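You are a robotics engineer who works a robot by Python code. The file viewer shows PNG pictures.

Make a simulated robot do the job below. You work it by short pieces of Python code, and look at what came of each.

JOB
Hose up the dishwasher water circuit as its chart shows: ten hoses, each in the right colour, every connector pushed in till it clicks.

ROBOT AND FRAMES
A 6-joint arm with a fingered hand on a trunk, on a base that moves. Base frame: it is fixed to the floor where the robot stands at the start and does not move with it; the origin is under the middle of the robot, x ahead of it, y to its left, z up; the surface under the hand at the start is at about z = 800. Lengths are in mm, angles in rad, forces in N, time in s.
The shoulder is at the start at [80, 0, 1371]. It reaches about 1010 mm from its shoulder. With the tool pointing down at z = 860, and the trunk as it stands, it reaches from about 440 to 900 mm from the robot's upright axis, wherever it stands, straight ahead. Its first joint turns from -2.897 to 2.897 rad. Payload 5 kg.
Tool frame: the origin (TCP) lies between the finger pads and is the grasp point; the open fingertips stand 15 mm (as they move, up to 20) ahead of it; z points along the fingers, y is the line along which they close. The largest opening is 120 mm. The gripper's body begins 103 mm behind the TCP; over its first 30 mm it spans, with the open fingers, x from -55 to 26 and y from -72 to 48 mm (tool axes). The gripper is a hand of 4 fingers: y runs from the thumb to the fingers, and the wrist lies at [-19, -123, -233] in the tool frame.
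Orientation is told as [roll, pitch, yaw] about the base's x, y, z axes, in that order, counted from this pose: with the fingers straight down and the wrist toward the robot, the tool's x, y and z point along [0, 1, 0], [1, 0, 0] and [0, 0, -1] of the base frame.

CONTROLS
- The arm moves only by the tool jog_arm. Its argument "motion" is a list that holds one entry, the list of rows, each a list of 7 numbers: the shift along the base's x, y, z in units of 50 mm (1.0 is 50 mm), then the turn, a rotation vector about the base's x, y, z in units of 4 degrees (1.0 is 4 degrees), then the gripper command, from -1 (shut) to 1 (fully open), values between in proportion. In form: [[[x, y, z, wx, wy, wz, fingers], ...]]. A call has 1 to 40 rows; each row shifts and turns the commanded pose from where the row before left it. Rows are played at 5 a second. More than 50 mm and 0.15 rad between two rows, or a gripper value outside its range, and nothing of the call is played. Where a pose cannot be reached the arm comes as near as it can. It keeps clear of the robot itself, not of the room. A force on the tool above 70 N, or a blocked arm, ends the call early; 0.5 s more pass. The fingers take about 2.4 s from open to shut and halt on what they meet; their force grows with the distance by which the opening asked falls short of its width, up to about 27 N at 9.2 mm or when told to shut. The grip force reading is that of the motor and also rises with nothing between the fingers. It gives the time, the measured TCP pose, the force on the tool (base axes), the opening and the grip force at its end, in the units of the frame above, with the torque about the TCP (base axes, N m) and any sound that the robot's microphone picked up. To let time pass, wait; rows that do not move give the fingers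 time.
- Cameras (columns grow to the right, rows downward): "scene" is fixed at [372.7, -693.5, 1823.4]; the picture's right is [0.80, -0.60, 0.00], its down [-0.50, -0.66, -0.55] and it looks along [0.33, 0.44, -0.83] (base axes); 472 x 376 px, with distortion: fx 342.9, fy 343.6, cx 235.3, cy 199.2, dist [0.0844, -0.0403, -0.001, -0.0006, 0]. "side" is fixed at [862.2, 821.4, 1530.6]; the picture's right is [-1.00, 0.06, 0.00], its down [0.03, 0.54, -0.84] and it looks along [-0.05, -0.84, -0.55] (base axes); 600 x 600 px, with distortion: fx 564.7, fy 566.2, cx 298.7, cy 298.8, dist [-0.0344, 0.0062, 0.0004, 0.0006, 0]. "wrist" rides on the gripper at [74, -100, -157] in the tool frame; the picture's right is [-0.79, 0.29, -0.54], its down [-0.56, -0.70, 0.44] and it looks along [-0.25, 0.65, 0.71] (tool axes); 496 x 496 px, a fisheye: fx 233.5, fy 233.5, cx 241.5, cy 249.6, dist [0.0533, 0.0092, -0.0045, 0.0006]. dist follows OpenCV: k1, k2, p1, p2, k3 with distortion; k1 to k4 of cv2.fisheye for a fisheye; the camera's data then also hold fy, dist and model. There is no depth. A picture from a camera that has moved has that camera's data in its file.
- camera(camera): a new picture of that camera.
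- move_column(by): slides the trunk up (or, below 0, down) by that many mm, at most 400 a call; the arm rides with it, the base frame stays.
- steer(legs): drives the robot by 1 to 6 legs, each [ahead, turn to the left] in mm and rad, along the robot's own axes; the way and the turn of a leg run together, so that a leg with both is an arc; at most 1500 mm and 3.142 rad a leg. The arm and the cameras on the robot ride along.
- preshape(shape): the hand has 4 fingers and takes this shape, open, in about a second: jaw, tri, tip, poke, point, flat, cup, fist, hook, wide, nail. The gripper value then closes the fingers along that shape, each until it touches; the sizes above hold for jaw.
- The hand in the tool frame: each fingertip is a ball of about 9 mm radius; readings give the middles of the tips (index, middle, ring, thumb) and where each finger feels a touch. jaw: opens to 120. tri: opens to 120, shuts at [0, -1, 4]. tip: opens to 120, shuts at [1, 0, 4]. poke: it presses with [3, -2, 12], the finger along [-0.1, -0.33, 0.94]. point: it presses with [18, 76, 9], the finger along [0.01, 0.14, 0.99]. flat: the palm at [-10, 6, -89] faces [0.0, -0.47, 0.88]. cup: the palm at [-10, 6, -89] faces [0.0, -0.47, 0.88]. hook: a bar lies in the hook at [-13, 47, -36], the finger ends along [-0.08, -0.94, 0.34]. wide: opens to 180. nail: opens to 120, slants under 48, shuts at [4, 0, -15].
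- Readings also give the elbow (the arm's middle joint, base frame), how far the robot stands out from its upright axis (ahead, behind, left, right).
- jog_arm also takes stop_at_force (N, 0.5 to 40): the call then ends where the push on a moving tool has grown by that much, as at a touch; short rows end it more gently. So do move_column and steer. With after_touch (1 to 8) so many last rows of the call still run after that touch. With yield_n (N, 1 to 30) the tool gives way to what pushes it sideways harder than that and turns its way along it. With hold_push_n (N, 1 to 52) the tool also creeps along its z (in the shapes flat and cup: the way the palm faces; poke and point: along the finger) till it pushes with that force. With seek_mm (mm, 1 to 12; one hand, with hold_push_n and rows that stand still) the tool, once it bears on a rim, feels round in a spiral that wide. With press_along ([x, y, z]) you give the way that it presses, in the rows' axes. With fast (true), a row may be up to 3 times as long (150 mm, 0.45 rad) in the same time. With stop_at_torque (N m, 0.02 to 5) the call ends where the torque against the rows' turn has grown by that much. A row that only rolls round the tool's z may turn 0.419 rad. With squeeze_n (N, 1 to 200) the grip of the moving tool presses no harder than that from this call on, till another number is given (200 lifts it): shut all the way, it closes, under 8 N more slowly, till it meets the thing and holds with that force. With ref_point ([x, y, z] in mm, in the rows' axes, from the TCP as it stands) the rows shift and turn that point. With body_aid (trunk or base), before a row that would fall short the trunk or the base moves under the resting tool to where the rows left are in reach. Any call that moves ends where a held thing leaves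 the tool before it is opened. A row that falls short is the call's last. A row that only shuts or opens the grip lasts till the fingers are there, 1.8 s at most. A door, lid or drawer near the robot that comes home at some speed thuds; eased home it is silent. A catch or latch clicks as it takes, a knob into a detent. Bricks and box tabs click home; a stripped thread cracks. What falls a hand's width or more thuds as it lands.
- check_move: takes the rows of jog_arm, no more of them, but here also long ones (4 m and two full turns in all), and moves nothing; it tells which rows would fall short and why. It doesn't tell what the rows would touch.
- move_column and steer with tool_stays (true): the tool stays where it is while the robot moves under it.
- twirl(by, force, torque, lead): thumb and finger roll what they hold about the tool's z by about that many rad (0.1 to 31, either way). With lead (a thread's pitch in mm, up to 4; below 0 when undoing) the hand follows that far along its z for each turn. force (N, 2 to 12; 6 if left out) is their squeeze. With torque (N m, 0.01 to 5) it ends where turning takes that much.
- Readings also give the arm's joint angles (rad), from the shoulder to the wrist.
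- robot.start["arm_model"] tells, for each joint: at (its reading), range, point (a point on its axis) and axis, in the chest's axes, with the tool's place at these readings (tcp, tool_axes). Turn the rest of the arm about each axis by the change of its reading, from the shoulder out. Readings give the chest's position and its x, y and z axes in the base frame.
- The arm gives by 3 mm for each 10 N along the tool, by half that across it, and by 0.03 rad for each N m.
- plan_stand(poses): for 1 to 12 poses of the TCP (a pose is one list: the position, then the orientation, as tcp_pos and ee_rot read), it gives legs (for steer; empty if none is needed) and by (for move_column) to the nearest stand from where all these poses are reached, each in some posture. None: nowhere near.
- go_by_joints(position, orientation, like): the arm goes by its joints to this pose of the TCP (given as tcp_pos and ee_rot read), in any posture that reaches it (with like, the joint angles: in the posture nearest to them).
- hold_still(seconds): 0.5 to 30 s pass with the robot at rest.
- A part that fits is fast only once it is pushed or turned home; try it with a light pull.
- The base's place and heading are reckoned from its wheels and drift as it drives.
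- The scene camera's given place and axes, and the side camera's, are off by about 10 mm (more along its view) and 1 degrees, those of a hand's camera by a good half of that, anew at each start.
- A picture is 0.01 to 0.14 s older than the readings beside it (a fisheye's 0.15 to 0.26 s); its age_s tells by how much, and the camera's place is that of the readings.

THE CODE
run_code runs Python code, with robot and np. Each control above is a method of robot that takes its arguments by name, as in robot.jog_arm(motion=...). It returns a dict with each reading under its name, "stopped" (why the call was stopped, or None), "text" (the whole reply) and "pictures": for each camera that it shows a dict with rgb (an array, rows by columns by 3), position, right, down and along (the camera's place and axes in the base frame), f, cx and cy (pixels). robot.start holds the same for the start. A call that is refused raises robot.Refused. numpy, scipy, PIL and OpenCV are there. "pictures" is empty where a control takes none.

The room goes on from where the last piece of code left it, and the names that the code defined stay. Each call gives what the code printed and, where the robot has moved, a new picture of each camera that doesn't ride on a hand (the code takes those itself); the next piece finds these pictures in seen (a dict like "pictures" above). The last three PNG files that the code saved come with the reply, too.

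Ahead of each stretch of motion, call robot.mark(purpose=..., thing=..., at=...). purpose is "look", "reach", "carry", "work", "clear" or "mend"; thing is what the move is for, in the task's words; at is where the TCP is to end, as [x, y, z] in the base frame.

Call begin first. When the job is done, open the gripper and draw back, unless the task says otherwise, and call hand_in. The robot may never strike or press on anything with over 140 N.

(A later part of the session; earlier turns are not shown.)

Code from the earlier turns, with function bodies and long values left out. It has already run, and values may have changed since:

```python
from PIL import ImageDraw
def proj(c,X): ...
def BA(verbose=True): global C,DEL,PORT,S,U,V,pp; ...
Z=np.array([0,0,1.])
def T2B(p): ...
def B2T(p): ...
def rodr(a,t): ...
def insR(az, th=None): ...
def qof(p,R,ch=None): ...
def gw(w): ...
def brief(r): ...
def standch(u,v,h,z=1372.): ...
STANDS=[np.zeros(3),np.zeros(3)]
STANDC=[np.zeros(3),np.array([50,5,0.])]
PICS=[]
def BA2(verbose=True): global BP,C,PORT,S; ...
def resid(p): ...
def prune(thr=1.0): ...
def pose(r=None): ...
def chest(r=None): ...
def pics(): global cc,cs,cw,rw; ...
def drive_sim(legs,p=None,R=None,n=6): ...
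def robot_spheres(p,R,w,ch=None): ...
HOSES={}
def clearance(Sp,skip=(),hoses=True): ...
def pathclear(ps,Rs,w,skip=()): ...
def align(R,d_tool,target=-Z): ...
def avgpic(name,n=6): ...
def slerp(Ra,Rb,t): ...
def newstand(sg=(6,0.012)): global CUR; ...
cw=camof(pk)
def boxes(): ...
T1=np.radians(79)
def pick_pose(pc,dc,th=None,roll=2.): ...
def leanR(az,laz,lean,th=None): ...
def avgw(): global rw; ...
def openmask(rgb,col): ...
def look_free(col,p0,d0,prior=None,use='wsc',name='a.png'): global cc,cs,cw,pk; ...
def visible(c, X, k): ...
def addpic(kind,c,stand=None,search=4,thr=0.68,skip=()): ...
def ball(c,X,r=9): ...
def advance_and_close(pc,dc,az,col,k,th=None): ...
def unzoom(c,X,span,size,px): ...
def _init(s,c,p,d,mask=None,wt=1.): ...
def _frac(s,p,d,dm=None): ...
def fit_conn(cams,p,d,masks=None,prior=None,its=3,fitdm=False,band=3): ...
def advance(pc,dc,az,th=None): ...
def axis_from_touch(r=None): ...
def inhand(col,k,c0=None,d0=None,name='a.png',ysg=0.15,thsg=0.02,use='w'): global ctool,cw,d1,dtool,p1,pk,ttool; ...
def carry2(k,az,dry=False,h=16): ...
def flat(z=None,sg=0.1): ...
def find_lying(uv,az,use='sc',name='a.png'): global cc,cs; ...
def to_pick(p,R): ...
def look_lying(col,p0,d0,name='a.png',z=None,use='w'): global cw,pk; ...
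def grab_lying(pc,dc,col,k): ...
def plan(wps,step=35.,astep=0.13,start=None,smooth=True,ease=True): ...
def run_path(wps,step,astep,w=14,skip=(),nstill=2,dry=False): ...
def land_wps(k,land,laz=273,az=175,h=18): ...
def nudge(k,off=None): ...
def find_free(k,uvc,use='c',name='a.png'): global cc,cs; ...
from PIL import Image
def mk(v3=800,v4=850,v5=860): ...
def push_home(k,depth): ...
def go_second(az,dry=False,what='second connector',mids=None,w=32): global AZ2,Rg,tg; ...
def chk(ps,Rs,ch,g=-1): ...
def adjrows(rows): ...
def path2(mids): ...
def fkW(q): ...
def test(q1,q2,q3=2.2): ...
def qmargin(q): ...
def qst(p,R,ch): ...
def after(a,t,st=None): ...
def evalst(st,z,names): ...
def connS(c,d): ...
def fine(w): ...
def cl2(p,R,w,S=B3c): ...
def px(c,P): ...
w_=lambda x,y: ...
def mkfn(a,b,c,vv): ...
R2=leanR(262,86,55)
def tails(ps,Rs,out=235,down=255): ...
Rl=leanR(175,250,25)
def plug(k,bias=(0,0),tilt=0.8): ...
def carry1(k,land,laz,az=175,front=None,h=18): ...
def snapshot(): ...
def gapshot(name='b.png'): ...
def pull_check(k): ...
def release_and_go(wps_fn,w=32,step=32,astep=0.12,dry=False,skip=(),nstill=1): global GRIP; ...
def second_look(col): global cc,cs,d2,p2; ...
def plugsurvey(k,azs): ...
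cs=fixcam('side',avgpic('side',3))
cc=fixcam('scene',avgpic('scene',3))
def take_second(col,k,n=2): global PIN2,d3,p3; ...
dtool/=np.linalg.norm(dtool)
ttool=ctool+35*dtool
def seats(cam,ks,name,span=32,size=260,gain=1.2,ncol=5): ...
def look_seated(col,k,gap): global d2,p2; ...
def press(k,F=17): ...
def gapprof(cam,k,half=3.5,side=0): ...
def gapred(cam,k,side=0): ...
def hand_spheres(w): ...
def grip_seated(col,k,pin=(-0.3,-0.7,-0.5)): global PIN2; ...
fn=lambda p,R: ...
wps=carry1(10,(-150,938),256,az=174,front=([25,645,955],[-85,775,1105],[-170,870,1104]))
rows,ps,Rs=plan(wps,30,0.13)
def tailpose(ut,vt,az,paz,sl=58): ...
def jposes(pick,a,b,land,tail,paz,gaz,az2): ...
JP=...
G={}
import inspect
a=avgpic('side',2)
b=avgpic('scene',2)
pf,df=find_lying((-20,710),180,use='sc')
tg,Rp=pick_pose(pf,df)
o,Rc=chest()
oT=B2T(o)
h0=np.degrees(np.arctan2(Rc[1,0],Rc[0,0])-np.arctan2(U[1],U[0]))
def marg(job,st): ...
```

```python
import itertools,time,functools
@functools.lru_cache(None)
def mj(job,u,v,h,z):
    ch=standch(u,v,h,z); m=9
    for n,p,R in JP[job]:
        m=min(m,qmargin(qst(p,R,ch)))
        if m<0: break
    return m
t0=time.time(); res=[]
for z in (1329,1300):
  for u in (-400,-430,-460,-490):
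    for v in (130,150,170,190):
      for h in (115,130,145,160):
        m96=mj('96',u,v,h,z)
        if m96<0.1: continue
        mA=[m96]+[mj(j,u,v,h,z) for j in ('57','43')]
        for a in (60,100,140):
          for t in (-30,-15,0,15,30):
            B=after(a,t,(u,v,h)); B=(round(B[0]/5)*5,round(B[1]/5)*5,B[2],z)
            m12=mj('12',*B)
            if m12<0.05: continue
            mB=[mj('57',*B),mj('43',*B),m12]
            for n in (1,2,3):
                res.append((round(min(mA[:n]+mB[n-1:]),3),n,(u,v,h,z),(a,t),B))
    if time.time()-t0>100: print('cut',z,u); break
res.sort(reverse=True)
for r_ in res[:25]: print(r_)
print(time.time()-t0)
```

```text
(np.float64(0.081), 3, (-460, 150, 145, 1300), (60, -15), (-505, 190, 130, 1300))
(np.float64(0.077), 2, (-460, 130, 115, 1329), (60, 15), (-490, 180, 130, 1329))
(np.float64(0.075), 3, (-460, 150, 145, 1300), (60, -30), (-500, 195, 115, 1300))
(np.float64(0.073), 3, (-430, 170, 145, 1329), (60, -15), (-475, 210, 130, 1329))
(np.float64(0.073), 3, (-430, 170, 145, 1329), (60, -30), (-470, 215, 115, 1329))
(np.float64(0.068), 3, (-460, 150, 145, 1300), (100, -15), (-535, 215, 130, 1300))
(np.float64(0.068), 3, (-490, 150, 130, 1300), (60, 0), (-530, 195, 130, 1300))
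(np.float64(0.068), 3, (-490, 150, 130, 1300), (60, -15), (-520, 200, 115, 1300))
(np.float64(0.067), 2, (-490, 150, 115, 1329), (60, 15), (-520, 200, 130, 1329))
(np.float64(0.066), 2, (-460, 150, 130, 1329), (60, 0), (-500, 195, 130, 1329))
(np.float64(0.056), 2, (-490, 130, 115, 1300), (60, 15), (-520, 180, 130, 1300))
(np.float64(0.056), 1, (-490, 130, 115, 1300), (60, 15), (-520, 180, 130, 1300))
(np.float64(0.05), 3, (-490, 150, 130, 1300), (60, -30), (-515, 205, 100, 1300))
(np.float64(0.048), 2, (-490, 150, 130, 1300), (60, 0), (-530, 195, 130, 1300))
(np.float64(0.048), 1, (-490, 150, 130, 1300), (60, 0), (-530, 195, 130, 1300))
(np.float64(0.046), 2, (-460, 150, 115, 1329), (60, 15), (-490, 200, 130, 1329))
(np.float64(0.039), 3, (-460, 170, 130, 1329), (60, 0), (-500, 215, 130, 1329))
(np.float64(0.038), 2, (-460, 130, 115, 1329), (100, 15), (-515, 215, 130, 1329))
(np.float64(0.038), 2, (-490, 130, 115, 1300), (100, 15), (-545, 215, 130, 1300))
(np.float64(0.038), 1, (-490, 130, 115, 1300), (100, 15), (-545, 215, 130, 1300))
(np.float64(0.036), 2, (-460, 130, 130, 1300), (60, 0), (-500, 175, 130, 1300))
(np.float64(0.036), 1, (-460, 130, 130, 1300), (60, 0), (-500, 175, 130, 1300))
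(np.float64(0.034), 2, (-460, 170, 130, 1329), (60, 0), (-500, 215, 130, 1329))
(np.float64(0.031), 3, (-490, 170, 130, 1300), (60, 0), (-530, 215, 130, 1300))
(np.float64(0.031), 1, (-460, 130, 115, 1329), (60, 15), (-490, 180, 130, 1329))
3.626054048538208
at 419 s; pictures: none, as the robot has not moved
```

```python
from scipy.optimize import fsolve
hov=tg+T2B([-25,-5,75])
def legs_for(t1,goal):
    def f(x):
        s=after(x[0],t1,(oT[0],oT[1],h0)); s=after(x[1],goal[2]-s[2],s); return [s[0]-goal[0],s[1]-goal[1]]
    a,b=fsolve(f,[-200,300]); return [(a,np.radians(t1)),(b,np.radians(goal[2]-h0-t1))]
for t1 in (70,90,105):
    L=legs_for(t1,(-455,163,138)); print(t1,np.round(L,2)); drive_sim(L,hov,Rp,n=4)
print()
drive_sim([(0,np.radians(107)),(210,0),(0,np.radians(-39))],hov,Rp,n=2)
for az in (175,185,195,205):
    Ri=insR(az,T1); s_=PORT[1]-Z*22.5-Ri@np.array([4.2+35*np.sin(T1),-1.3,7+35*np.cos(T1)]); ch=standch(-455,163,138,1329)
    print(az,qst(s_,Ri,ch),clearance(robot_spheres(s_,Ri,14,ch),skip=('port1',))[:3])
```

```text
70 [[-246.78    1.22]
 [ 357.27   -0.04]]
[-257.   92. 1329.] 88 [ 0.57  0.38  1.74  0.53 -1.63 -0.42]
[-251.   31. 1329.] 105 [ 0.83  0.53  1.5   0.51 -1.53 -0.44]
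[-226.  -26. 1329.] 123 [ 1.08  0.67  1.25  0.48 -1.4  -0.44]
[-185.  -72. 1329.] 140 [ 1.31  0.81  0.98  0.46 -1.25 -0.44]
[-253.  -14. 1329.] 140 [ 1.43  0.75  1.1   0.52 -1.37 -0.53]
[-321.   44. 1329.] 139 [ 1.56  0.73  1.14  0.57 -1.45 -0.63]
[-388.  103. 1329.] 139 [ 1.69  0.74  1.12  0.62 -1.52 -0.75]
[-455.  162. 1329.] 138 [ 1.82  0.79  1.02  0.66 -1.56 -0.88]
90 [[-196.49    1.57]
 [ 333.83   -0.38]]
[-253.  104. 1329.] 93 [ 0.67  0.36  1.77  0.54 -1.64 -0.43]
[-241.   56. 1329.] 115 [ 1.03  0.49  1.56  0.52 -1.56 -0.45]
[-212.   17. 1329.] 138 [ 1.37  0.61  1.36  0.49 -1.46 -0.44]
[-170.   -9. 1329.] 160 [ 1.68  0.7   1.2   0.46 -1.36 -0.41]
[-247.   23. 1329.] 155 [ 1.72  0.7   1.18  0.52 -1.41 -0.53]
[-321.   63. 1329.] 149 [ 1.75  0.72  1.15  0.58 -1.46 -0.65]
[-390.  109. 1329.] 144 [ 1.79  0.75  1.09  0.63 -1.51 -0.76]
[-455.  162. 1329.] 138 [ 1.82  0.79  1.02  0.66 -1.56 -0.88]
105 [[-152.65    1.83]
 [ 311.4    -0.65]]
[-250.  115. 1329.] 96 [ 0.76  0.35  1.8   0.54 -1.66 -0.44]
[-237.   79. 1329.] 123 [ 1.19  0.47  1.61  0.53 -1.59 -0.46]
[-210.   52. 1329.] 149 [ 1.59  0.57  1.43  0.51 -1.5  -0.45]
[-174.   40. 1329.] 175 [ 1.98  0.64  1.31  0.47 -1.42 -0.42]
[-250.   53. 1329.] 166 [ 1.94  0.68  1.22  0.53 -1.44 -0.54]
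[-324.   78. 1329.] 157 [ 1.9   0.73  1.14  0.59 -1.47 -0.66]
[-393.  115. 1329.] 147 [ 1.86  0.76  1.07  0.63 -1.51 -0.78]
[-455.  162. 1329.] 138 [ 1.82  0.79  1.02  0.66 -1.56 -0.88]

[-245.  152. 1329.] 124 [ 1.31  0.35  1.8   0.58 -1.7  -0.5 ]
[-245.  152. 1329.] 177 [ 2.22  0.51  1.53  0.57 -1.6  -0.53]
[-350.  158. 1329.] 177 [ 2.36  0.69  1.21  0.62 -1.55 -0.72]
[-455.  163. 1329.] 177 [ 2.46  0.98  0.65  0.67 -1.39 -0.97]
[-455.  163. 1329.] 158 [ 2.15  0.88  0.84  0.66 -1.48 -0.93]
[-455.  163. 1329.] 138 [ 1.82  0.79  1.02  0.66 -1.56 -0.88]
175 None [(18.9, 'blk1', 0), (19.1, 'sol1', 56), (48.8, 'table', 52)]
185 [ 0.441  0.778  0.642 -1.463 -1.21   0.22 ] [(18.9, 'blk1', 0), (19.3, 'sol1', 0), (48.8, 'table', 52)]
195 [ 0.461  0.593  0.986 -1.388 -1.04   0.016] [(18.9, 'blk1', 0), (19.5, 'sol1', 0), (48.8, 'table', 52)]
205 [ 0.497  0.465  1.203 -1.279 -0.856 -0.151] [(18.9, 'blk1', 0), (19.9, 'sol1', 0), (48.8, 'table', 52)]
at 419 s; pictures: none, as the robot has not moved
```

```python
print(proj(cc,T2B([[-185,-412,0],[-500,-300,0],[-800,160,0],[-300,-200,0]])), proj(cs,T2B([[-185,-412,0],[0,-400,0],[300,-500,0]])))
p,R=pose()
fn=lambda p,R:[(p-R[:,2]*40+Z*12,R,None),(T2B([-300,755,945]),slerp(R,Rp,.3),None),(T2B([-190,690,940]),slerp(R,Rp,.75),gw(30)),(hov,Rp,gw(30))]
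release_and_go(fn,w=32,step=42,astep=0.13,nstill=1,dry=True)
L=legs_for(85,(-455,163,138)); print(L)
# clearance of the arm while the base moves
o_,Rc_=chest(); h_=np.arctan2(Rc_[1,0],Rc_[0,0])
for a,t in L:
    for i in range(3):
        hm=h_+t/6; o_=o_+a/3*np.array([np.cos(hm),np.sin(hm),0]); h_+=t/3
        print(clearance(robot_spheres(hov,Rp,30,(o_,rodr(Z,h_))))[:2])
```

```text
[[  1.37  329.697]
 [ 36.767 266.714]
 [124.633 210.109]
 [ 50.703 299.489]] [[768.295 726.541]
 [749.33  649.036]
 [771.287 566.07 ]]
15 rows; qmin [-0.93  0.1   1.44 -1.37 -1.74 -0.39] qmax [ 0.27  0.29  2.35  0.53 -1.32 -0.04] max dq 0.2
[(10.8, 'a10', 'sph20', 'row0'), (19.9, 'port7', 'sph2', 'row0'), (20.2, 'port8', 'sph0', 'row0'), (32.7, 'blk7', 'sph0', 'row0')]
every row is in reach
[(np.float64(-209.9054370937114), np.float64(1.4835298641951802)), (np.float64(340.3782864645293), np.float64(-0.2973291364722295))]
[(44.7, 'a15', 55), (46.0, 'blk12', 10)]
[(44.7, 'a15', 55), (46.0, 'blk12', 10)]
[(44.7, 'a15', 55), (46.0, 'blk12', 10)]
[(44.7, 'a15', 55), (46.0, 'blk12', 10)]
[(44.7, 'a15', 55), (46.0, 'blk12', 10)]
[(44.7, 'a15', 55), (46.0, 'blk12', 10)]
at 419 s; pictures: scene, side
```

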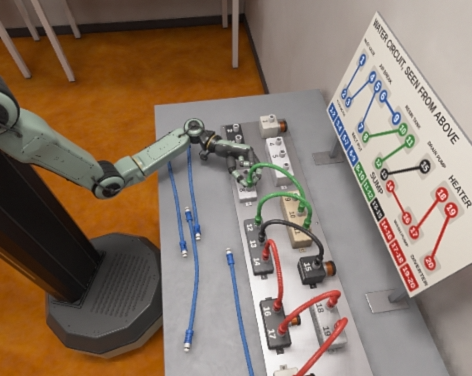

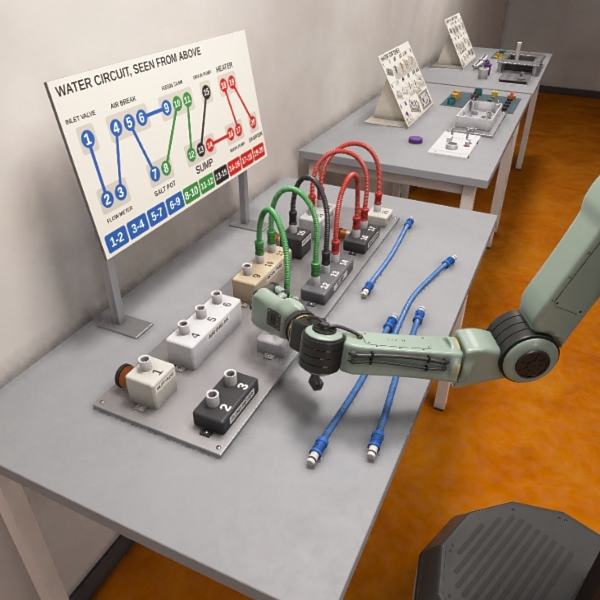

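```python
robot.mark(purpose='reach',thing='blue hose for 6-9',at=hov.tolist())
r=release_and_go(fn,w=32,step=42,astep=0.13,nstill=1)
```

```text
15 rows; qmin [-0.93  0.1   1.44 -1.37 -1.74 -0.39] qmax [ 0.27  0.29  2.35  0.53 -1.32 -0.04] max dq 0.2
[(10.8, 'a10', 'sph20', 'row0'), (19.9, 'port7', 'sph2', 'row0'), (20.2, 'port8', 'sph0', 'row0'), (32.7, 'blk7', 'sph0', 'row0')]
every row is in reach
t 420.6 tcp(T) [-250.9  814.2  885.5] F(T) [0.1 0.2 0.7] M(T) [-0.    0.02  0.01] w 33.2 gf 0.0 tips [10.6, 24.7, 4.8] [0.3, -26.3, 3.3] stopped None
   | joints allow a turn about the tool's z of: [1.222, -2.094]
t 424.3 tcp(T) [-37.3 702.7 890. ] F(T) [ 0.1 -0.6  1. ] M(T) [-0.01  0.02  0.01] w 29.4 gf 0.1 tips [10.7, 24.3, 5.7] [-0.3, -25.9, 4.8] stopped None
   | joints allow a turn about the tool's z of: [1.396, -0.873]
   err(T) [-0.2 -4.2  0.1]
at 424 s; pictures: scene, side, gap.png
```

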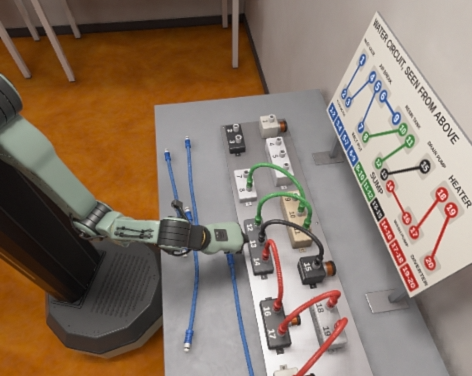

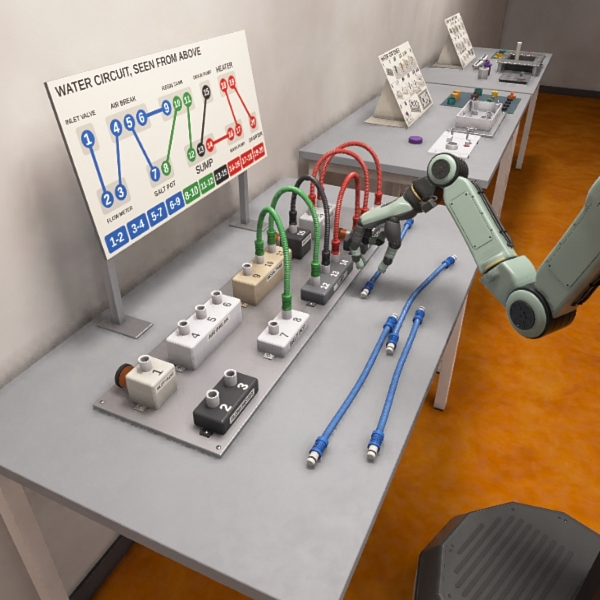

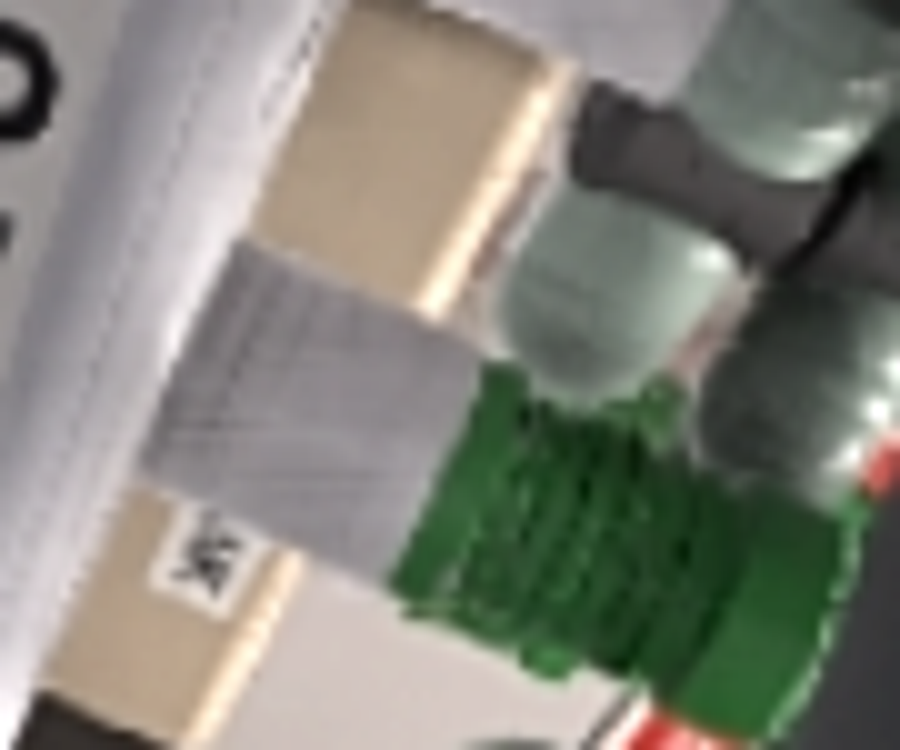

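```python
o,Rc=chest(); oT=B2T(o); h0=np.degrees(np.arctan2(Rc[1,0],Rc[0,0])-np.arctan2(U[1],U[0])); print(oT,h0)
L=legs_for(80,(-455,165,137)); print(L)
pics(); c_before=cw; pb=pose()[0]
robot.mark(purpose='reach',thing='blue hose for 6-9 (base to the left part of the board)',at=pb.tolist())
r=robot.steer(legs=[[float(a),float(t)] for a,t in L],tool_stays=True); LAST=r; brief(r); print(r['text'][:300])
o,Rc=chest(); print(B2T(o),np.degrees(np.arctan2(Rc[1,0],Rc[0,0])-np.arctan2(U[1],U[0])), r['joint angles'])
```

```text
[-244.931  152.636 1329.   ] 70.02761014892529
[(np.float64(-226.32533024706183), np.float64(1.3962634015954636)), (np.float64(350.79786791546655), np.float64(-0.22737469076497513))]
t 442.9 tcp(T) [-33.6 701.  889. ] F(T) [-0.7  0.4  0.6] M(T) [-0.05  0.01  0.  ] w 29.4 gf 0.0 tips [10.7, 24.3, 5.7] [-0.3, -25.9, 4.8] stopped None
time_s: 442.9
tcp_pos: [633.8, -299.5, 889.0]
ee_rot: [0.192, -0.038, -0.436]
ft_force: [0.7, 0.4, 0.6]
moment: [0.03, 0.04, 0.0]
gripper_width: 29.4
grip_force: 0.0
shape: tri
fingertips: [[10.7, 24.3, 5.7], [-11.1, 24.3, 4.8], [-32.5, -7.9, -65.4], [-0.3, -25.9, 4.8]]
joint angles: [1.789, 0.744, 
[-444.722  163.541 1327.8  ] 135.8555509236399 [1.789, 0.744, 0.0, 1.101, 0.67, -1.593, -0.871]
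at 443 s; pictures: scene, side
```

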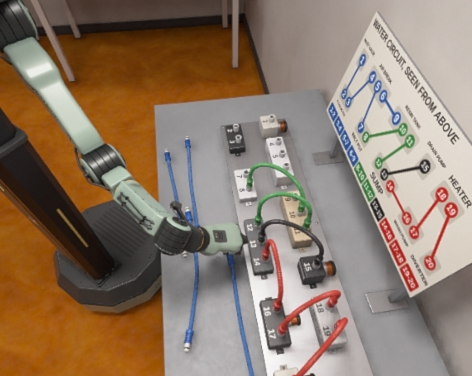

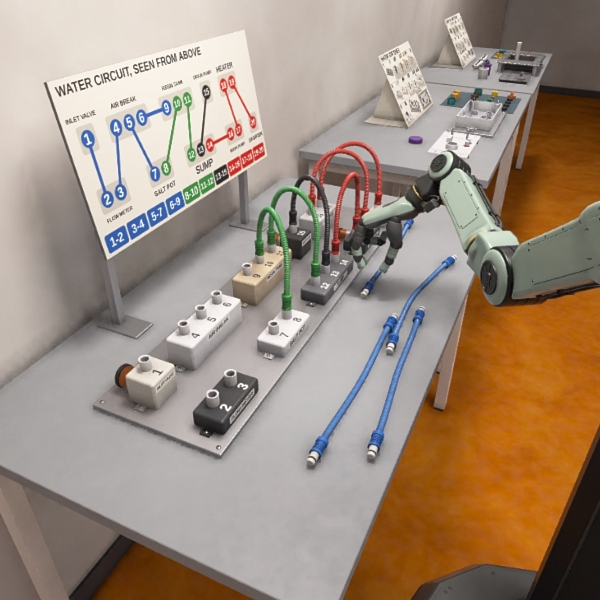

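```python
newstand((8,0.02)); pics(); pk=addpic('wrist',rw,search=12,thr=0.6); print(pk['obs'])
im=np.concatenate([c_before['rgb'],cw['rgb']],1)
I=Image.fromarray(np.clip(im,0,255).astype(np.uint8)).resize((1984,992),Image.BICUBIC); D_=ImageDraw.Draw(I)
for j,c in enumerate((c_before,cw)):
    for k in PORT:
        uv=proj(c,PORT[k])[0]*2+[0.5+992*j,0.5]; D_.ellipse([uv[0]-2,uv[1]-2,uv[0]+2,uv[1]+2],fill=(255,255,0))
I.save('a.png')
```

```text
{1: array([65.832, 68.998]), 4: array([103.455,  82.131]), 6: array([151.2  , 101.242]), 7: array([ 85.245, 139.512]), 9: array([214.756, 130.949])}
at 443 s; pictures: a.png
```

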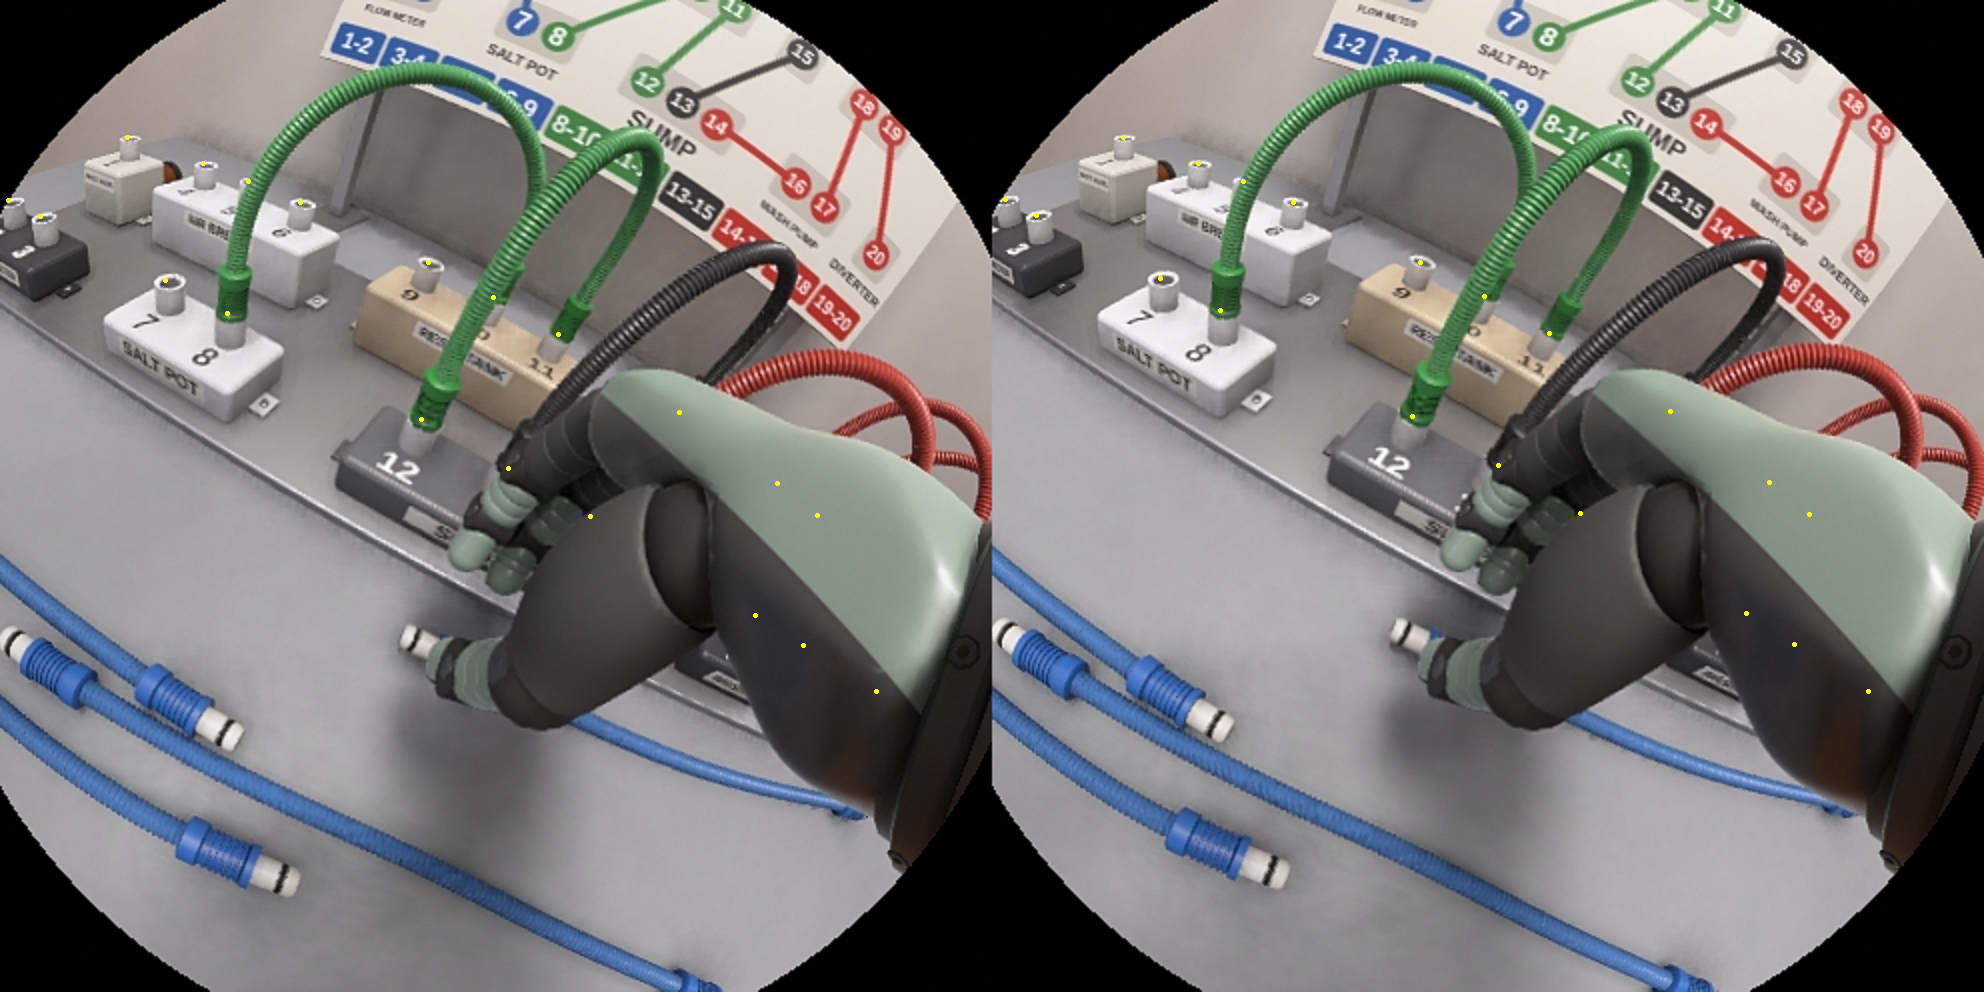

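```python
pics(); PICS.pop(); pk=addpic('wrist',rw,search=6,thr=0.6); print(pk['obs']); BA2(); prune(); print(resid(pk)); print(B2T(pose()[0]))
pf,df=find_lying((-17,711),180,use='sc'); tg,Rp=pick_pose(pf,df)
run_path([(tg+Z*22+T2B([-5,-1,18]),Rp,gw(30)),(tg+Z*22,Rp,gw(30))],25,0.1,w=30,dry=True)
```

```text
{1: array([65.833, 68.998]), 4: array([103.451,  82.134]), 6: array([151.199, 101.245]), 7: array([ 85.241, 139.51 ]), 9: array([214.752, 130.951])}
rms 0.51 wrist [ 4.973 -2.15   4.551 -0.005  0.    -0.003] +- [0.303 0.371 0.384 0.001 0.001 0.001] 
board [  -2.062  764.274 -294.304  865.548   27.853  140.029    1.   ] [-103.315  812.414  865.548] +- [1.025 0.953 0.299] 
stands [array([0., 0., 0.]), array([-1.003,  0.474, -0.001]), array([ 3.3  ,  1.183, -0.007]), array([ 2.542,  2.621, -0.011]), array([ 1.392,  2.903, -0.01 ]), array([ 1.684,  8.013, -0.016])] 
d [[ 0.     0.    -0.    -0.     0.    -0.   ]
 [-0.    -0.     0.     0.    -0.     0.   ]
 [ 0.24   0.091 -0.682 -0.    -0.001  0.001]
 [ 0.116 -0.229 -0.298 -0.001  0.    -0.001]]
{1: array([0.023, 0.016]), 4: array([0.022, 0.042]), 6: array([-0.131, -0.03 ]), 7: array([0.056, 0.034]), 9: array([ 0.025, -0.017])}
[-34.647 697.762 889.   ]
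lying at [-16.2 711.3 810.2] [-1.    -0.026 -0.003]
4 rows; qmin [ 1.79  0.77  0.78  0.67 -1.56 -1.  ] qmax [ 1.79  0.84  1.03  0.67 -1.4  -0.89] max dq 0.11
[(6.6, 'blk12', 'sph55', 'row3'), (12.2, 'B4', 'sph10', 'row3'), (16.6, 'board', 'sph10', 'row3'), (20.1, 'table', 'sph10', 'row3')]
every row is in reach 6
at 443 s; pictures: scene, side, a.png
```

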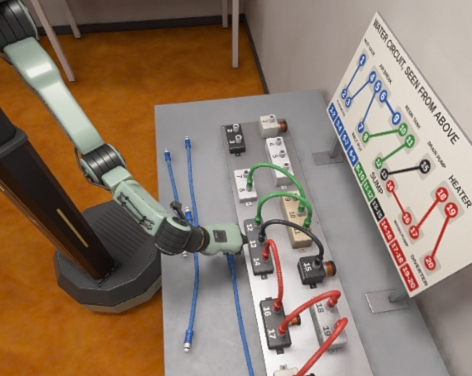

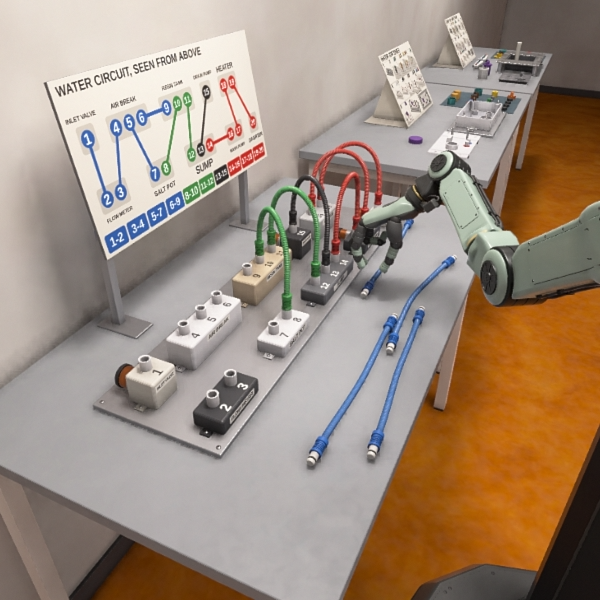

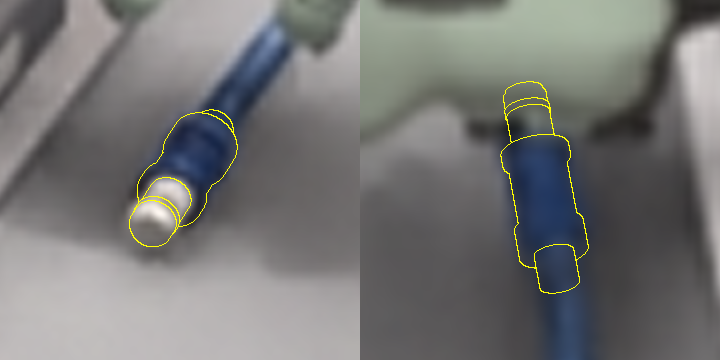

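```python
print(boxes()['blk12'])
for roll in (2,5,8):
    t_,R_=pick_pose(pf,df,roll=roll)
    for w in (30,14):
        S_=robot_spheres(t_,R_,w); print(roll,w,clearance(S_,skip=('B4',))[:3],B2T(S_[55,:3]).round(),S_[55,3])
```

```text
(np.float64(-137.31494416227673), np.float64(50.641758203750996), np.float64(771.4135782082953), np.float64(834.4135782082953), 799.5, np.float64(843.5484582737827))
2 30 [(-1.9, 'table', 10), (4.2, 'board', 55), (4.4, 'blk12', 57)] [  2. 753. 826.] 12.5
2 14 [(-2.2, 'table', 10), (6.2, 'board', 55), (12.4, 'blk12', 57)] [  2. 745. 826.] 12.5
5 30 [(-0.6, 'table', 10), (6.1, 'blk12', 57), (6.2, 'board', 11)] [  2. 752. 828.] 12.5
5 14 [(-1.3, 'table', 10), (8.1, 'board', 55), (14.1, 'blk12', 57)] [  2. 744. 828.] 12.5
8 30 [(-1.4, 'table', 20), (7.0, 'board', 11), (7.9, 'blk12', 55)] [  2. 751. 830.] 12.5
8 14 [(-0.4, 'table', 10), (10.1, 'board', 55), (15.8, 'blk12', 57)] [  2. 743. 829.] 12.5
at 443 s; pictures: none, as the robot has not moved
```

```python
pick_pose.__defaults__=(None,4.)
tg,Rp=pick_pose(pf,df)
robot.mark(purpose='reach',thing='blue hose for 6-9',at=tg.tolist())
r=run_path([(tg+Z*22+T2B([-5,-3,18]),Rp,gw(30)),(tg+Z*22+T2B([0,-1,0]),Rp,gw(30))],25,0.1,w=30)
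pf,df=look_lying('blue',pf,df,name='b.png')
```

```text
4 rows; qmin [ 1.79  0.76  0.8   0.68 -1.55 -1.02] qmax [ 1.8   0.82  1.04  0.71 -1.4  -0.9 ] max dq 0.1
[(8.5, 'blk12', 'sph55', 'row3'), (12.1, 'B4', 'sph10', 'row3'), (17.9, 'board', 'sph10', 'row3'), (21.0, 'table', 'sph10', 'row3')]
every row is in reach 6
t 444.2 tcp(T) [-12.5 710.8 838.2] F(T) [-0.5 -1.  -0.1] M(T) [-0.03 -0.01 -0.01] w 29.4 gf 0.1 tips [10.7, 24.3, 5.7] [-0.3, -25.9, 4.8] stopped None
   | mean force: [0.05, -0.07, -0.19]
   | joints allow a turn about the tool's z of: [2.443, -0.175]
   err(T) [-1.2  0.   1.9]
ports [7, 9] conn [-18.2 711.5 810.1] [-1.    -0.008 -0.002] in tool [-0.  -3.  29.1] vis-read [-0.2  1.9  0.6]
at 444 s; pictures: scene, side, b.png
```

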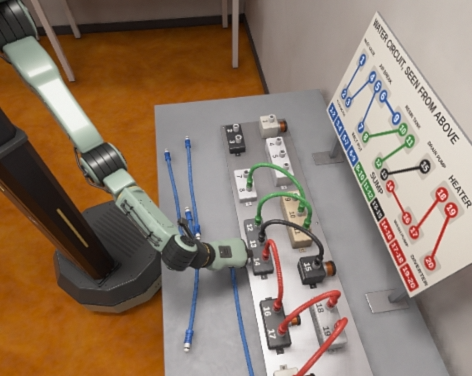

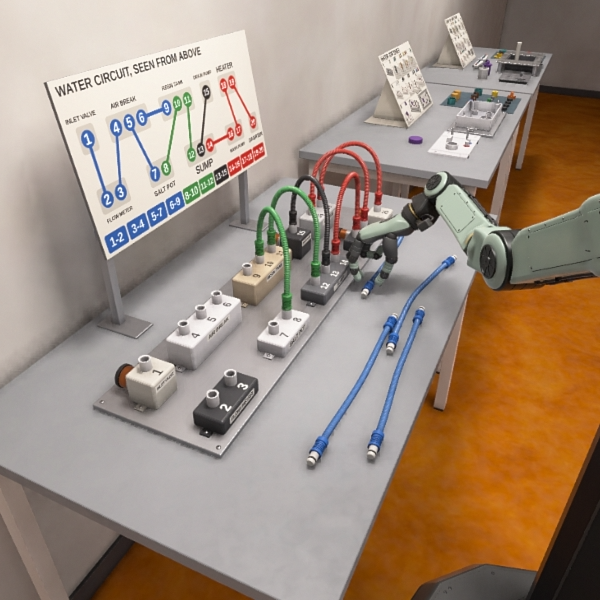

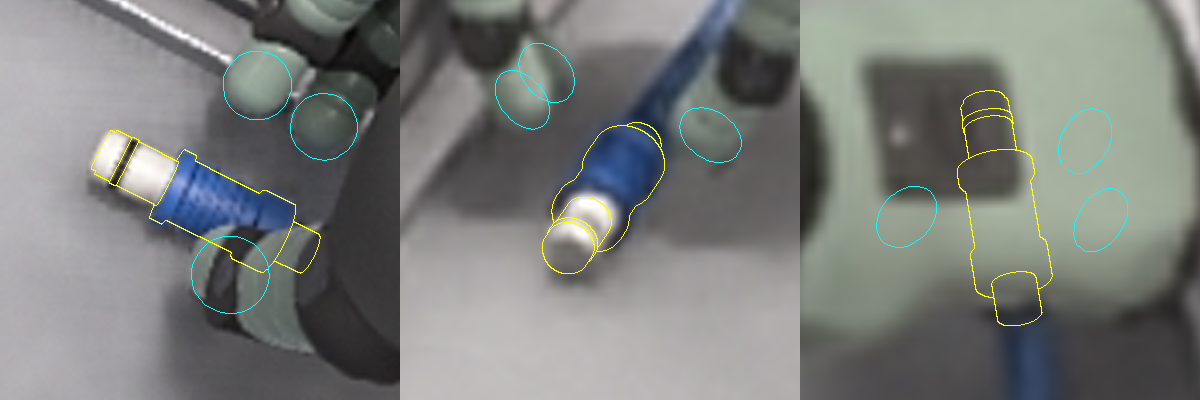

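```python
grab_lying(pf,df,'blue',9); pick_pose.__defaults__=(None,2.)
```

```text
delta [ -0.548  -0.78  -24.707]
t 446.0 tcp(T) [-11.9 710.7 817.6] F(T) [-0.4  0.5  0.4] M(T) [ 0.04  0.02 -0.01] w 29.4 gf 0.0 tips [10.7, 24.3, 5.7] [-0.3, -25.9, 4.8] stopped stopped in row 7: the force on the tool changed by as much as was asked; the commanded pose now lies on the row's line, as far along as the tool got
   | joints allow a turn about the tool's z of: [2.269, -0.175]
   | stopped in row 7: the force on the tool changed by as much as was asked; the commanded pose now lies on the row's line, as far along as the tool got
went down [  0.628  -0.125 -20.6  ] middle tip z 812.4912343086581 index 815.8024754228956 thumb 811.0068646101515
t 447.7 tcp(T) [-12.8 711.2 817.7] F(T) [ 0.5  0.4 -0.4] M(T) [0.02 0.   0.  ] w 12.4 gf 26.8 tips [11.4, 12.8, 5.2] [1.1, -17.0, 2.7] stopped None
   | mean force: [0.31, -0.09, 0.4]
   | touch: [[11.7, 6.1, 5.6], [-11.1, 9.3, 3.9], -, [-0.4, -11.8, 4.0]]
   | joints allow a turn about the tool's z of: [2.269, -0.175]
[[11.4, 12.8, 5.2], [-9.4, 16.3, 3.2], [-33.2, -7.7, -71.6], [1.1, -17.0, 2.7]]
ports seen [7] touch axis [-0.6 -2.5  5.9] in tool [ 4.6 -1.8  7.2] [ 0.977 -0.005  0.213] theta 77.7 tip-port [ 120.6 -242.7  -82.6] d [-1.    -0.012 -0.026] vis-read [0.2 0.2 0.4]
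at 448 s; pictures: scene, side, a.png
```

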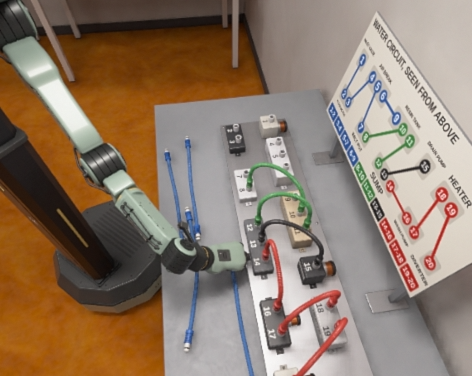

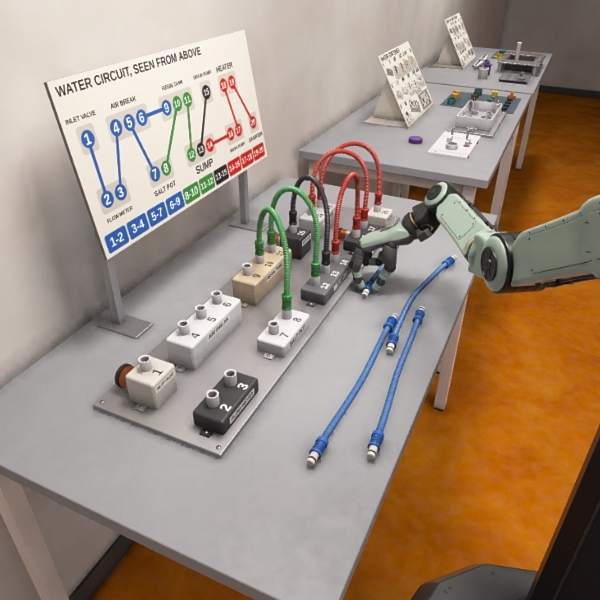

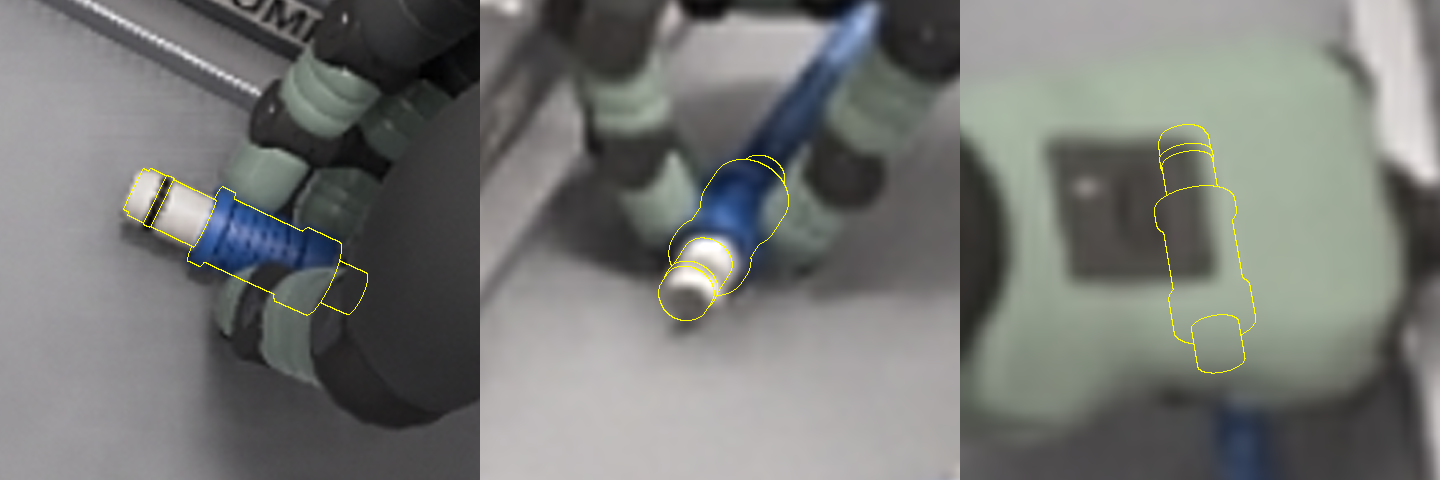

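```python
HOSES.pop('B4',None)
p,R=pose(); az=175
Ri=align(insR(az,T1),dtool); pre=PORT[9]+Z*18-Ri@ttool; print(B2T(pre))
for a_ in (168,172,176,180):
    R_=align(insR(a_,T1),dtool); s_=PORT[9]-Z*22.5-R_@ttool; print(a_,clearance(robot_spheres(s_,R_,14),skip=('port9',))[:4],clearance(robot_spheres(s_+Z*3,R_,32),skip=('port9',))[:2],qof(s_,R_).round(2))
R2=leanR(198,0,55); Rl=leanR(az,250,25)
wps=[(p+Z*45+T2B([-8,-6,0]),slerp(R,R2,.25),-1,25),(T2B([-75,700,970]),R2,-1,36),(T2B([-215,735,1100]),leanR(198,312,32),-1,38),(T2B([-320,850,1108]),leanR(186,272,28),-1,38),
     (T2B([-340,928,1080]),leanR(az,251,27),-1,30),(T2B([-336,934,1025]),Rl,-1,20),(T2B([-255,948,975]),leanR(az,232,15),-1,24),(pre+T2B([-22,0,8]),slerp(leanR(az,228,15),Ri,0.8),-1,22),(pre,Ri,-1,14)]
rows,ps,Rs=plan(wps,30,0.13); tails(ps,Rs); run_path(wps,30,0.13,dry=True)
tipS=np.array([np.r_[a+b@ttool,7] for a,b in zip(ps,Rs)]); print(clearance(tipS[3:])[:4])
```

```text
[-179.967  954.585  952.429]
Traceback (most recent call last):
  File "code215", line 5, in <module>
    R_=align(insR(a_,T1),dtool); s_=PORT[9]-Z*22.5-R_@ttool; print(a_,clearance(robot_spheres(s_,R_,14),skip=('port9',))[:4],clearance(robot_spheres(s_+Z*3,R_,32),skip=('port9',))[:2],qof(s_,R_).round(2))
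                                                                                                                                                                                        ^^^^^^^^^^^^^^^^
AttributeError: 'NoneType' object has no attribute 'round'
at 448 s; pictures: none, as the robot has not moved
```

```python
print(B2T(chest()[0]))
for a_ in (168,172,176,180,184,188):
    R_=align(insR(a_,T1),dtool); s_=PORT[9]-Z*22.5-R_@ttool; q=qof(s_,R_); q2=qof(s_+Z*40,R_)
    print(a_,clearance(robot_spheres(s_,R_,14),skip=('port9',))[:4],clearance(robot_spheres(s_+Z*3,R_,32),skip=('port9',))[:2],None if q is None else q.round(2),None if q2 is None else q2.round(2))
```

```text
[-447.652  161.74  1327.8  ]
168 [(3.1, 'blk4', 52), (15.3, 'port6', 47), (19.5, 'blk9', 0), (27.2, 'port5', 48)] [(3.2, 'blk4', 52), (18.3, 'port6', 47)] None [ 0.92  0.86  0.62 -1.43 -0.99  0.14]
172 [(15.3, 'port6', 47), (16.9, 'blk4', 52), (19.5, 'blk9', 0), (29.4, 'port5', 48)] [(17.0, 'blk4', 52), (18.3, 'port6', 47)] [ 0.93  0.82  0.58 -1.49 -0.91  0.22] [ 0.93  0.78  0.78 -1.37 -0.93  0.02]
176 [(13.5, 'port6', 46), (19.5, 'blk9', 0), (23.1, 'blk7', 52), (30.3, 'blk4', 52)] [(16.5, 'port6', 46), (22.9, 'blk9', 0)] [ 0.94  0.73  0.74 -1.43 -0.83  0.11] [ 0.94  0.71  0.91 -1.31 -0.86 -0.07]
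180 [(13.3, 'port6', 46), (13.4, 'blk7', 52), (19.5, 'blk9', 0), (23.9, 'port7', 52)] [(16.0, 'blk7', 52), (16.3, 'port6', 46)] [ 0.96  0.67  0.86 -1.37 -0.76  0.01] [ 0.96  0.66  1.   -1.24 -0.79 -0.17]
184 [(8.6, 'blk7', 52), (10.8, 'port7', 52), (13.3, 'port6', 46), (19.5, 'blk9', 0)] [(11.4, 'port7', 52), (11.6, 'blk7', 52)] [ 0.98  0.62  0.96 -1.3  -0.68 -0.09] [ 0.98  0.61  1.09 -1.16 -0.72 -0.26]
188 [(-0.9, 'port7', 52), (8.5, 'blk7', 52), (13.3, 'port6', 46), (19.5, 'blk9', 0)] [(0.3, 'port7', 52), (11.5, 'blk7', 52)] [ 1.    0.57  1.04 -1.21 -0.6  -0.19] [ 1.    0.57  1.16 -1.06 -0.65 -0.37]
at 448 s; pictures: none, as the robot has not moved
```

```python
p,R=pose(); az=177
Ri=align(insR(az,T1),dtool); pre=PORT[9]+Z*18-Ri@ttool; print(B2T(pre))
R2=leanR(198,0,55); Rl=leanR(az,250,25)
wps=[(p+Z*45+T2B([-8,-6,0]),slerp(R,R2,.25),-1,25),(T2B([-75,700,970]),R2,-1,36),(T2B([-215,735,1100]),leanR(198,312,32),-1,38),(T2B([-320,850,1108]),leanR(186,272,28),-1,38),
     (T2B([-340,928,1080]),leanR(az,251,27),-1,30),(T2B([-336,934,1025]),Rl,-1,20),(T2B([-255,948,975]),leanR(az,232,15),-1,24),(pre+T2B([-22,0,8]),slerp(leanR(az,228,15),Ri,0.8),-1,22),(pre,Ri,-1,14)]
rows,ps,Rs=plan(wps,30,0.13); tails(ps,Rs); run_path(wps,30,0.13,dry=True)
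tipS=np.array([np.r_[a+b@ttool,7] for a,b in zip(ps,Rs)]); print(clearance(tipS[3:])[:4])
```

```text
[-180.045  954.377  952.429]
[-14. 709. 830.] [ 1.8   0.76  0.9   0.7  -1.38 -1.01] 1 86 tail [221. 713. 575.]
[-19. 706. 854.] [ 1.79  0.68  1.1   0.68 -1.42 -0.99] 1 82 tail [216. 711. 599.]
[-26. 704. 879.] [ 1.78  0.61  1.3   0.65 -1.44 -0.98] 1 76 tail [209. 710. 624.]
[-38. 702. 907.] [ 1.77  0.54  1.49  0.63 -1.44 -0.99] 1 69 tail [197. 708. 652.]
[-53. 701. 936.] [ 1.74  0.48  1.67  0.6  -1.44 -1.  ] 1 62 tail [182. 705. 681.]
[-70. 700. 963.] [ 1.72  0.42  1.82  0.57 -1.42 -1.02] 0 56 tail [165. 701. 708.]
[-89. 701. 989.] [ 1.68  0.35  1.96  0.51 -1.36 -1.01] 356 50 tail [146. 685. 734.]
[-112.  704. 1019.] [ 1.61  0.29  2.08  0.43 -1.29 -0.99] 350 44 tail [120. 663. 764.]
[-137.  710. 1048.] [ 1.53  0.24  2.19  0.31 -1.2  -0.95] 342 39 tail [ 87. 639. 793.]
[-164.  717. 1073.] [ 1.43  0.19  2.27  0.17 -1.1  -0.92] 333 36 tail [ 45. 610. 818.]
[-191.  726. 1092.] [ 1.32  0.14  2.3  -0.01 -0.97 -0.86] 322 33 tail [ -7. 580. 837.]
[-217.  736. 1100.] [ 1.2   0.09  2.29 -0.22 -0.82 -0.76] 309 31 tail [-68. 554. 845.]
[-245.  754. 1103.] [ 1.05  0.1   2.24 -0.53 -0.81 -0.59] 301 29 tail [-125.  552.  848.]
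[-274.  782. 1106.] [ 0.92  0.15  2.14 -0.82 -0.82 -0.42] 291 28 tail [-190.  563.  851.]
[-300.  815. 1107.] [ 0.81  0.23  2.   -1.08 -0.85 -0.26] 281 28 tail [-255.  584.  852.]
[-318.  845. 1108.] [ 0.75  0.31  1.84 -1.29 -0.88 -0.12] 271 28 tail [-315.  610.  853.]
[-328.  876. 1105.] [ 0.72  0.4   1.66 -1.44 -0.93 -0.02] 263 27 tail [-356.  643.  850.]
[-336.  909. 1094.] [ 0.69  0.5   1.45 -1.57 -0.99  0.11] 256 27 tail [-393.  680.  839.]
[-340.  927. 1081.] [ 0.68  0.58  1.26 -1.68 -1.05  0.22] 249 27 tail [-425.  708.  826.]
[-340.  931. 1065.] [ 0.68  0.58  1.2  -1.71 -1.07  0.27] 248 26 tail [-429.  713.  810.]
[-338.  932. 1043.] [ 0.68  0.58  1.14 -1.73 -1.07  0.32] 247 26 tail [-429.  715.  788.]
[-336.  934. 1025.] [ 0.69  0.59  1.09 -1.75 -1.07  0.36] 247 25 tail [-428.  718.  770.]
[-326.  937. 1010.] [ 0.7   0.6   1.04 -1.74 -1.06  0.35] 244 23 tail [-430.  727.  755.]
[-306.  941.  997.] [ 0.74  0.61  1.   -1.73 -1.03  0.33] 240 20 tail [-424.  738.  742.]
[-281.  944.  985.] [ 0.78  0.62  0.96 -1.72 -0.99  0.31] 235 18 tail [-417.  753.  730.]
[-257.  948.  976.] [ 0.81  0.64  0.92 -1.71 -0.95  0.29] 228 16 tail [-414.  772.  721.]
[-236.  951.  969.] [ 0.85  0.65  0.93 -1.6  -0.91  0.19] 227 11 tail [-396.  779.  714.]
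[-215.  954.  964.] [ 0.89  0.67  0.94 -1.47 -0.88  0.06] 226 7 tail [-378.  784.  709.]
[-198.  954.  959.] [ 0.92  0.68  0.95 -1.36 -0.86 -0.04] 224 3 tail [-368.  792.  704.]
[-185.  954.  954.] [ 0.94  0.69  0.94 -1.31 -0.85 -0.08] 224 1 tail [-355.  792.  699.]
Traceback (most recent call last):
  File "code217", line 6, in <module>
    rows,ps,Rs=plan(wps,30,0.13); tails(ps,Rs); run_path(wps,30,0.13,dry=True)
                                  ~~~~~^^^^^^^
  File "code140", line 7, in tails
    q=qof(x,y); d=B2T(-y@dtool); a=np.arctan2(d[1],d[0]); print(B2T(x).round(),None if q is None else q.round(2),round(np.degrees(a)%360),round(np.degrees(np.arccos(d[2]))),'tail',(B2T(x)+[out*np.cos(a),out*np.sin(a),-down]).round())
                                                                                                                                          ~~~~~^^^^^^^^^^^^^^^^^^^^^^^^^^^^^
ValueError: cannot convert float NaN to integer
at 448 s; pictures: none, as the robot has not moved
```

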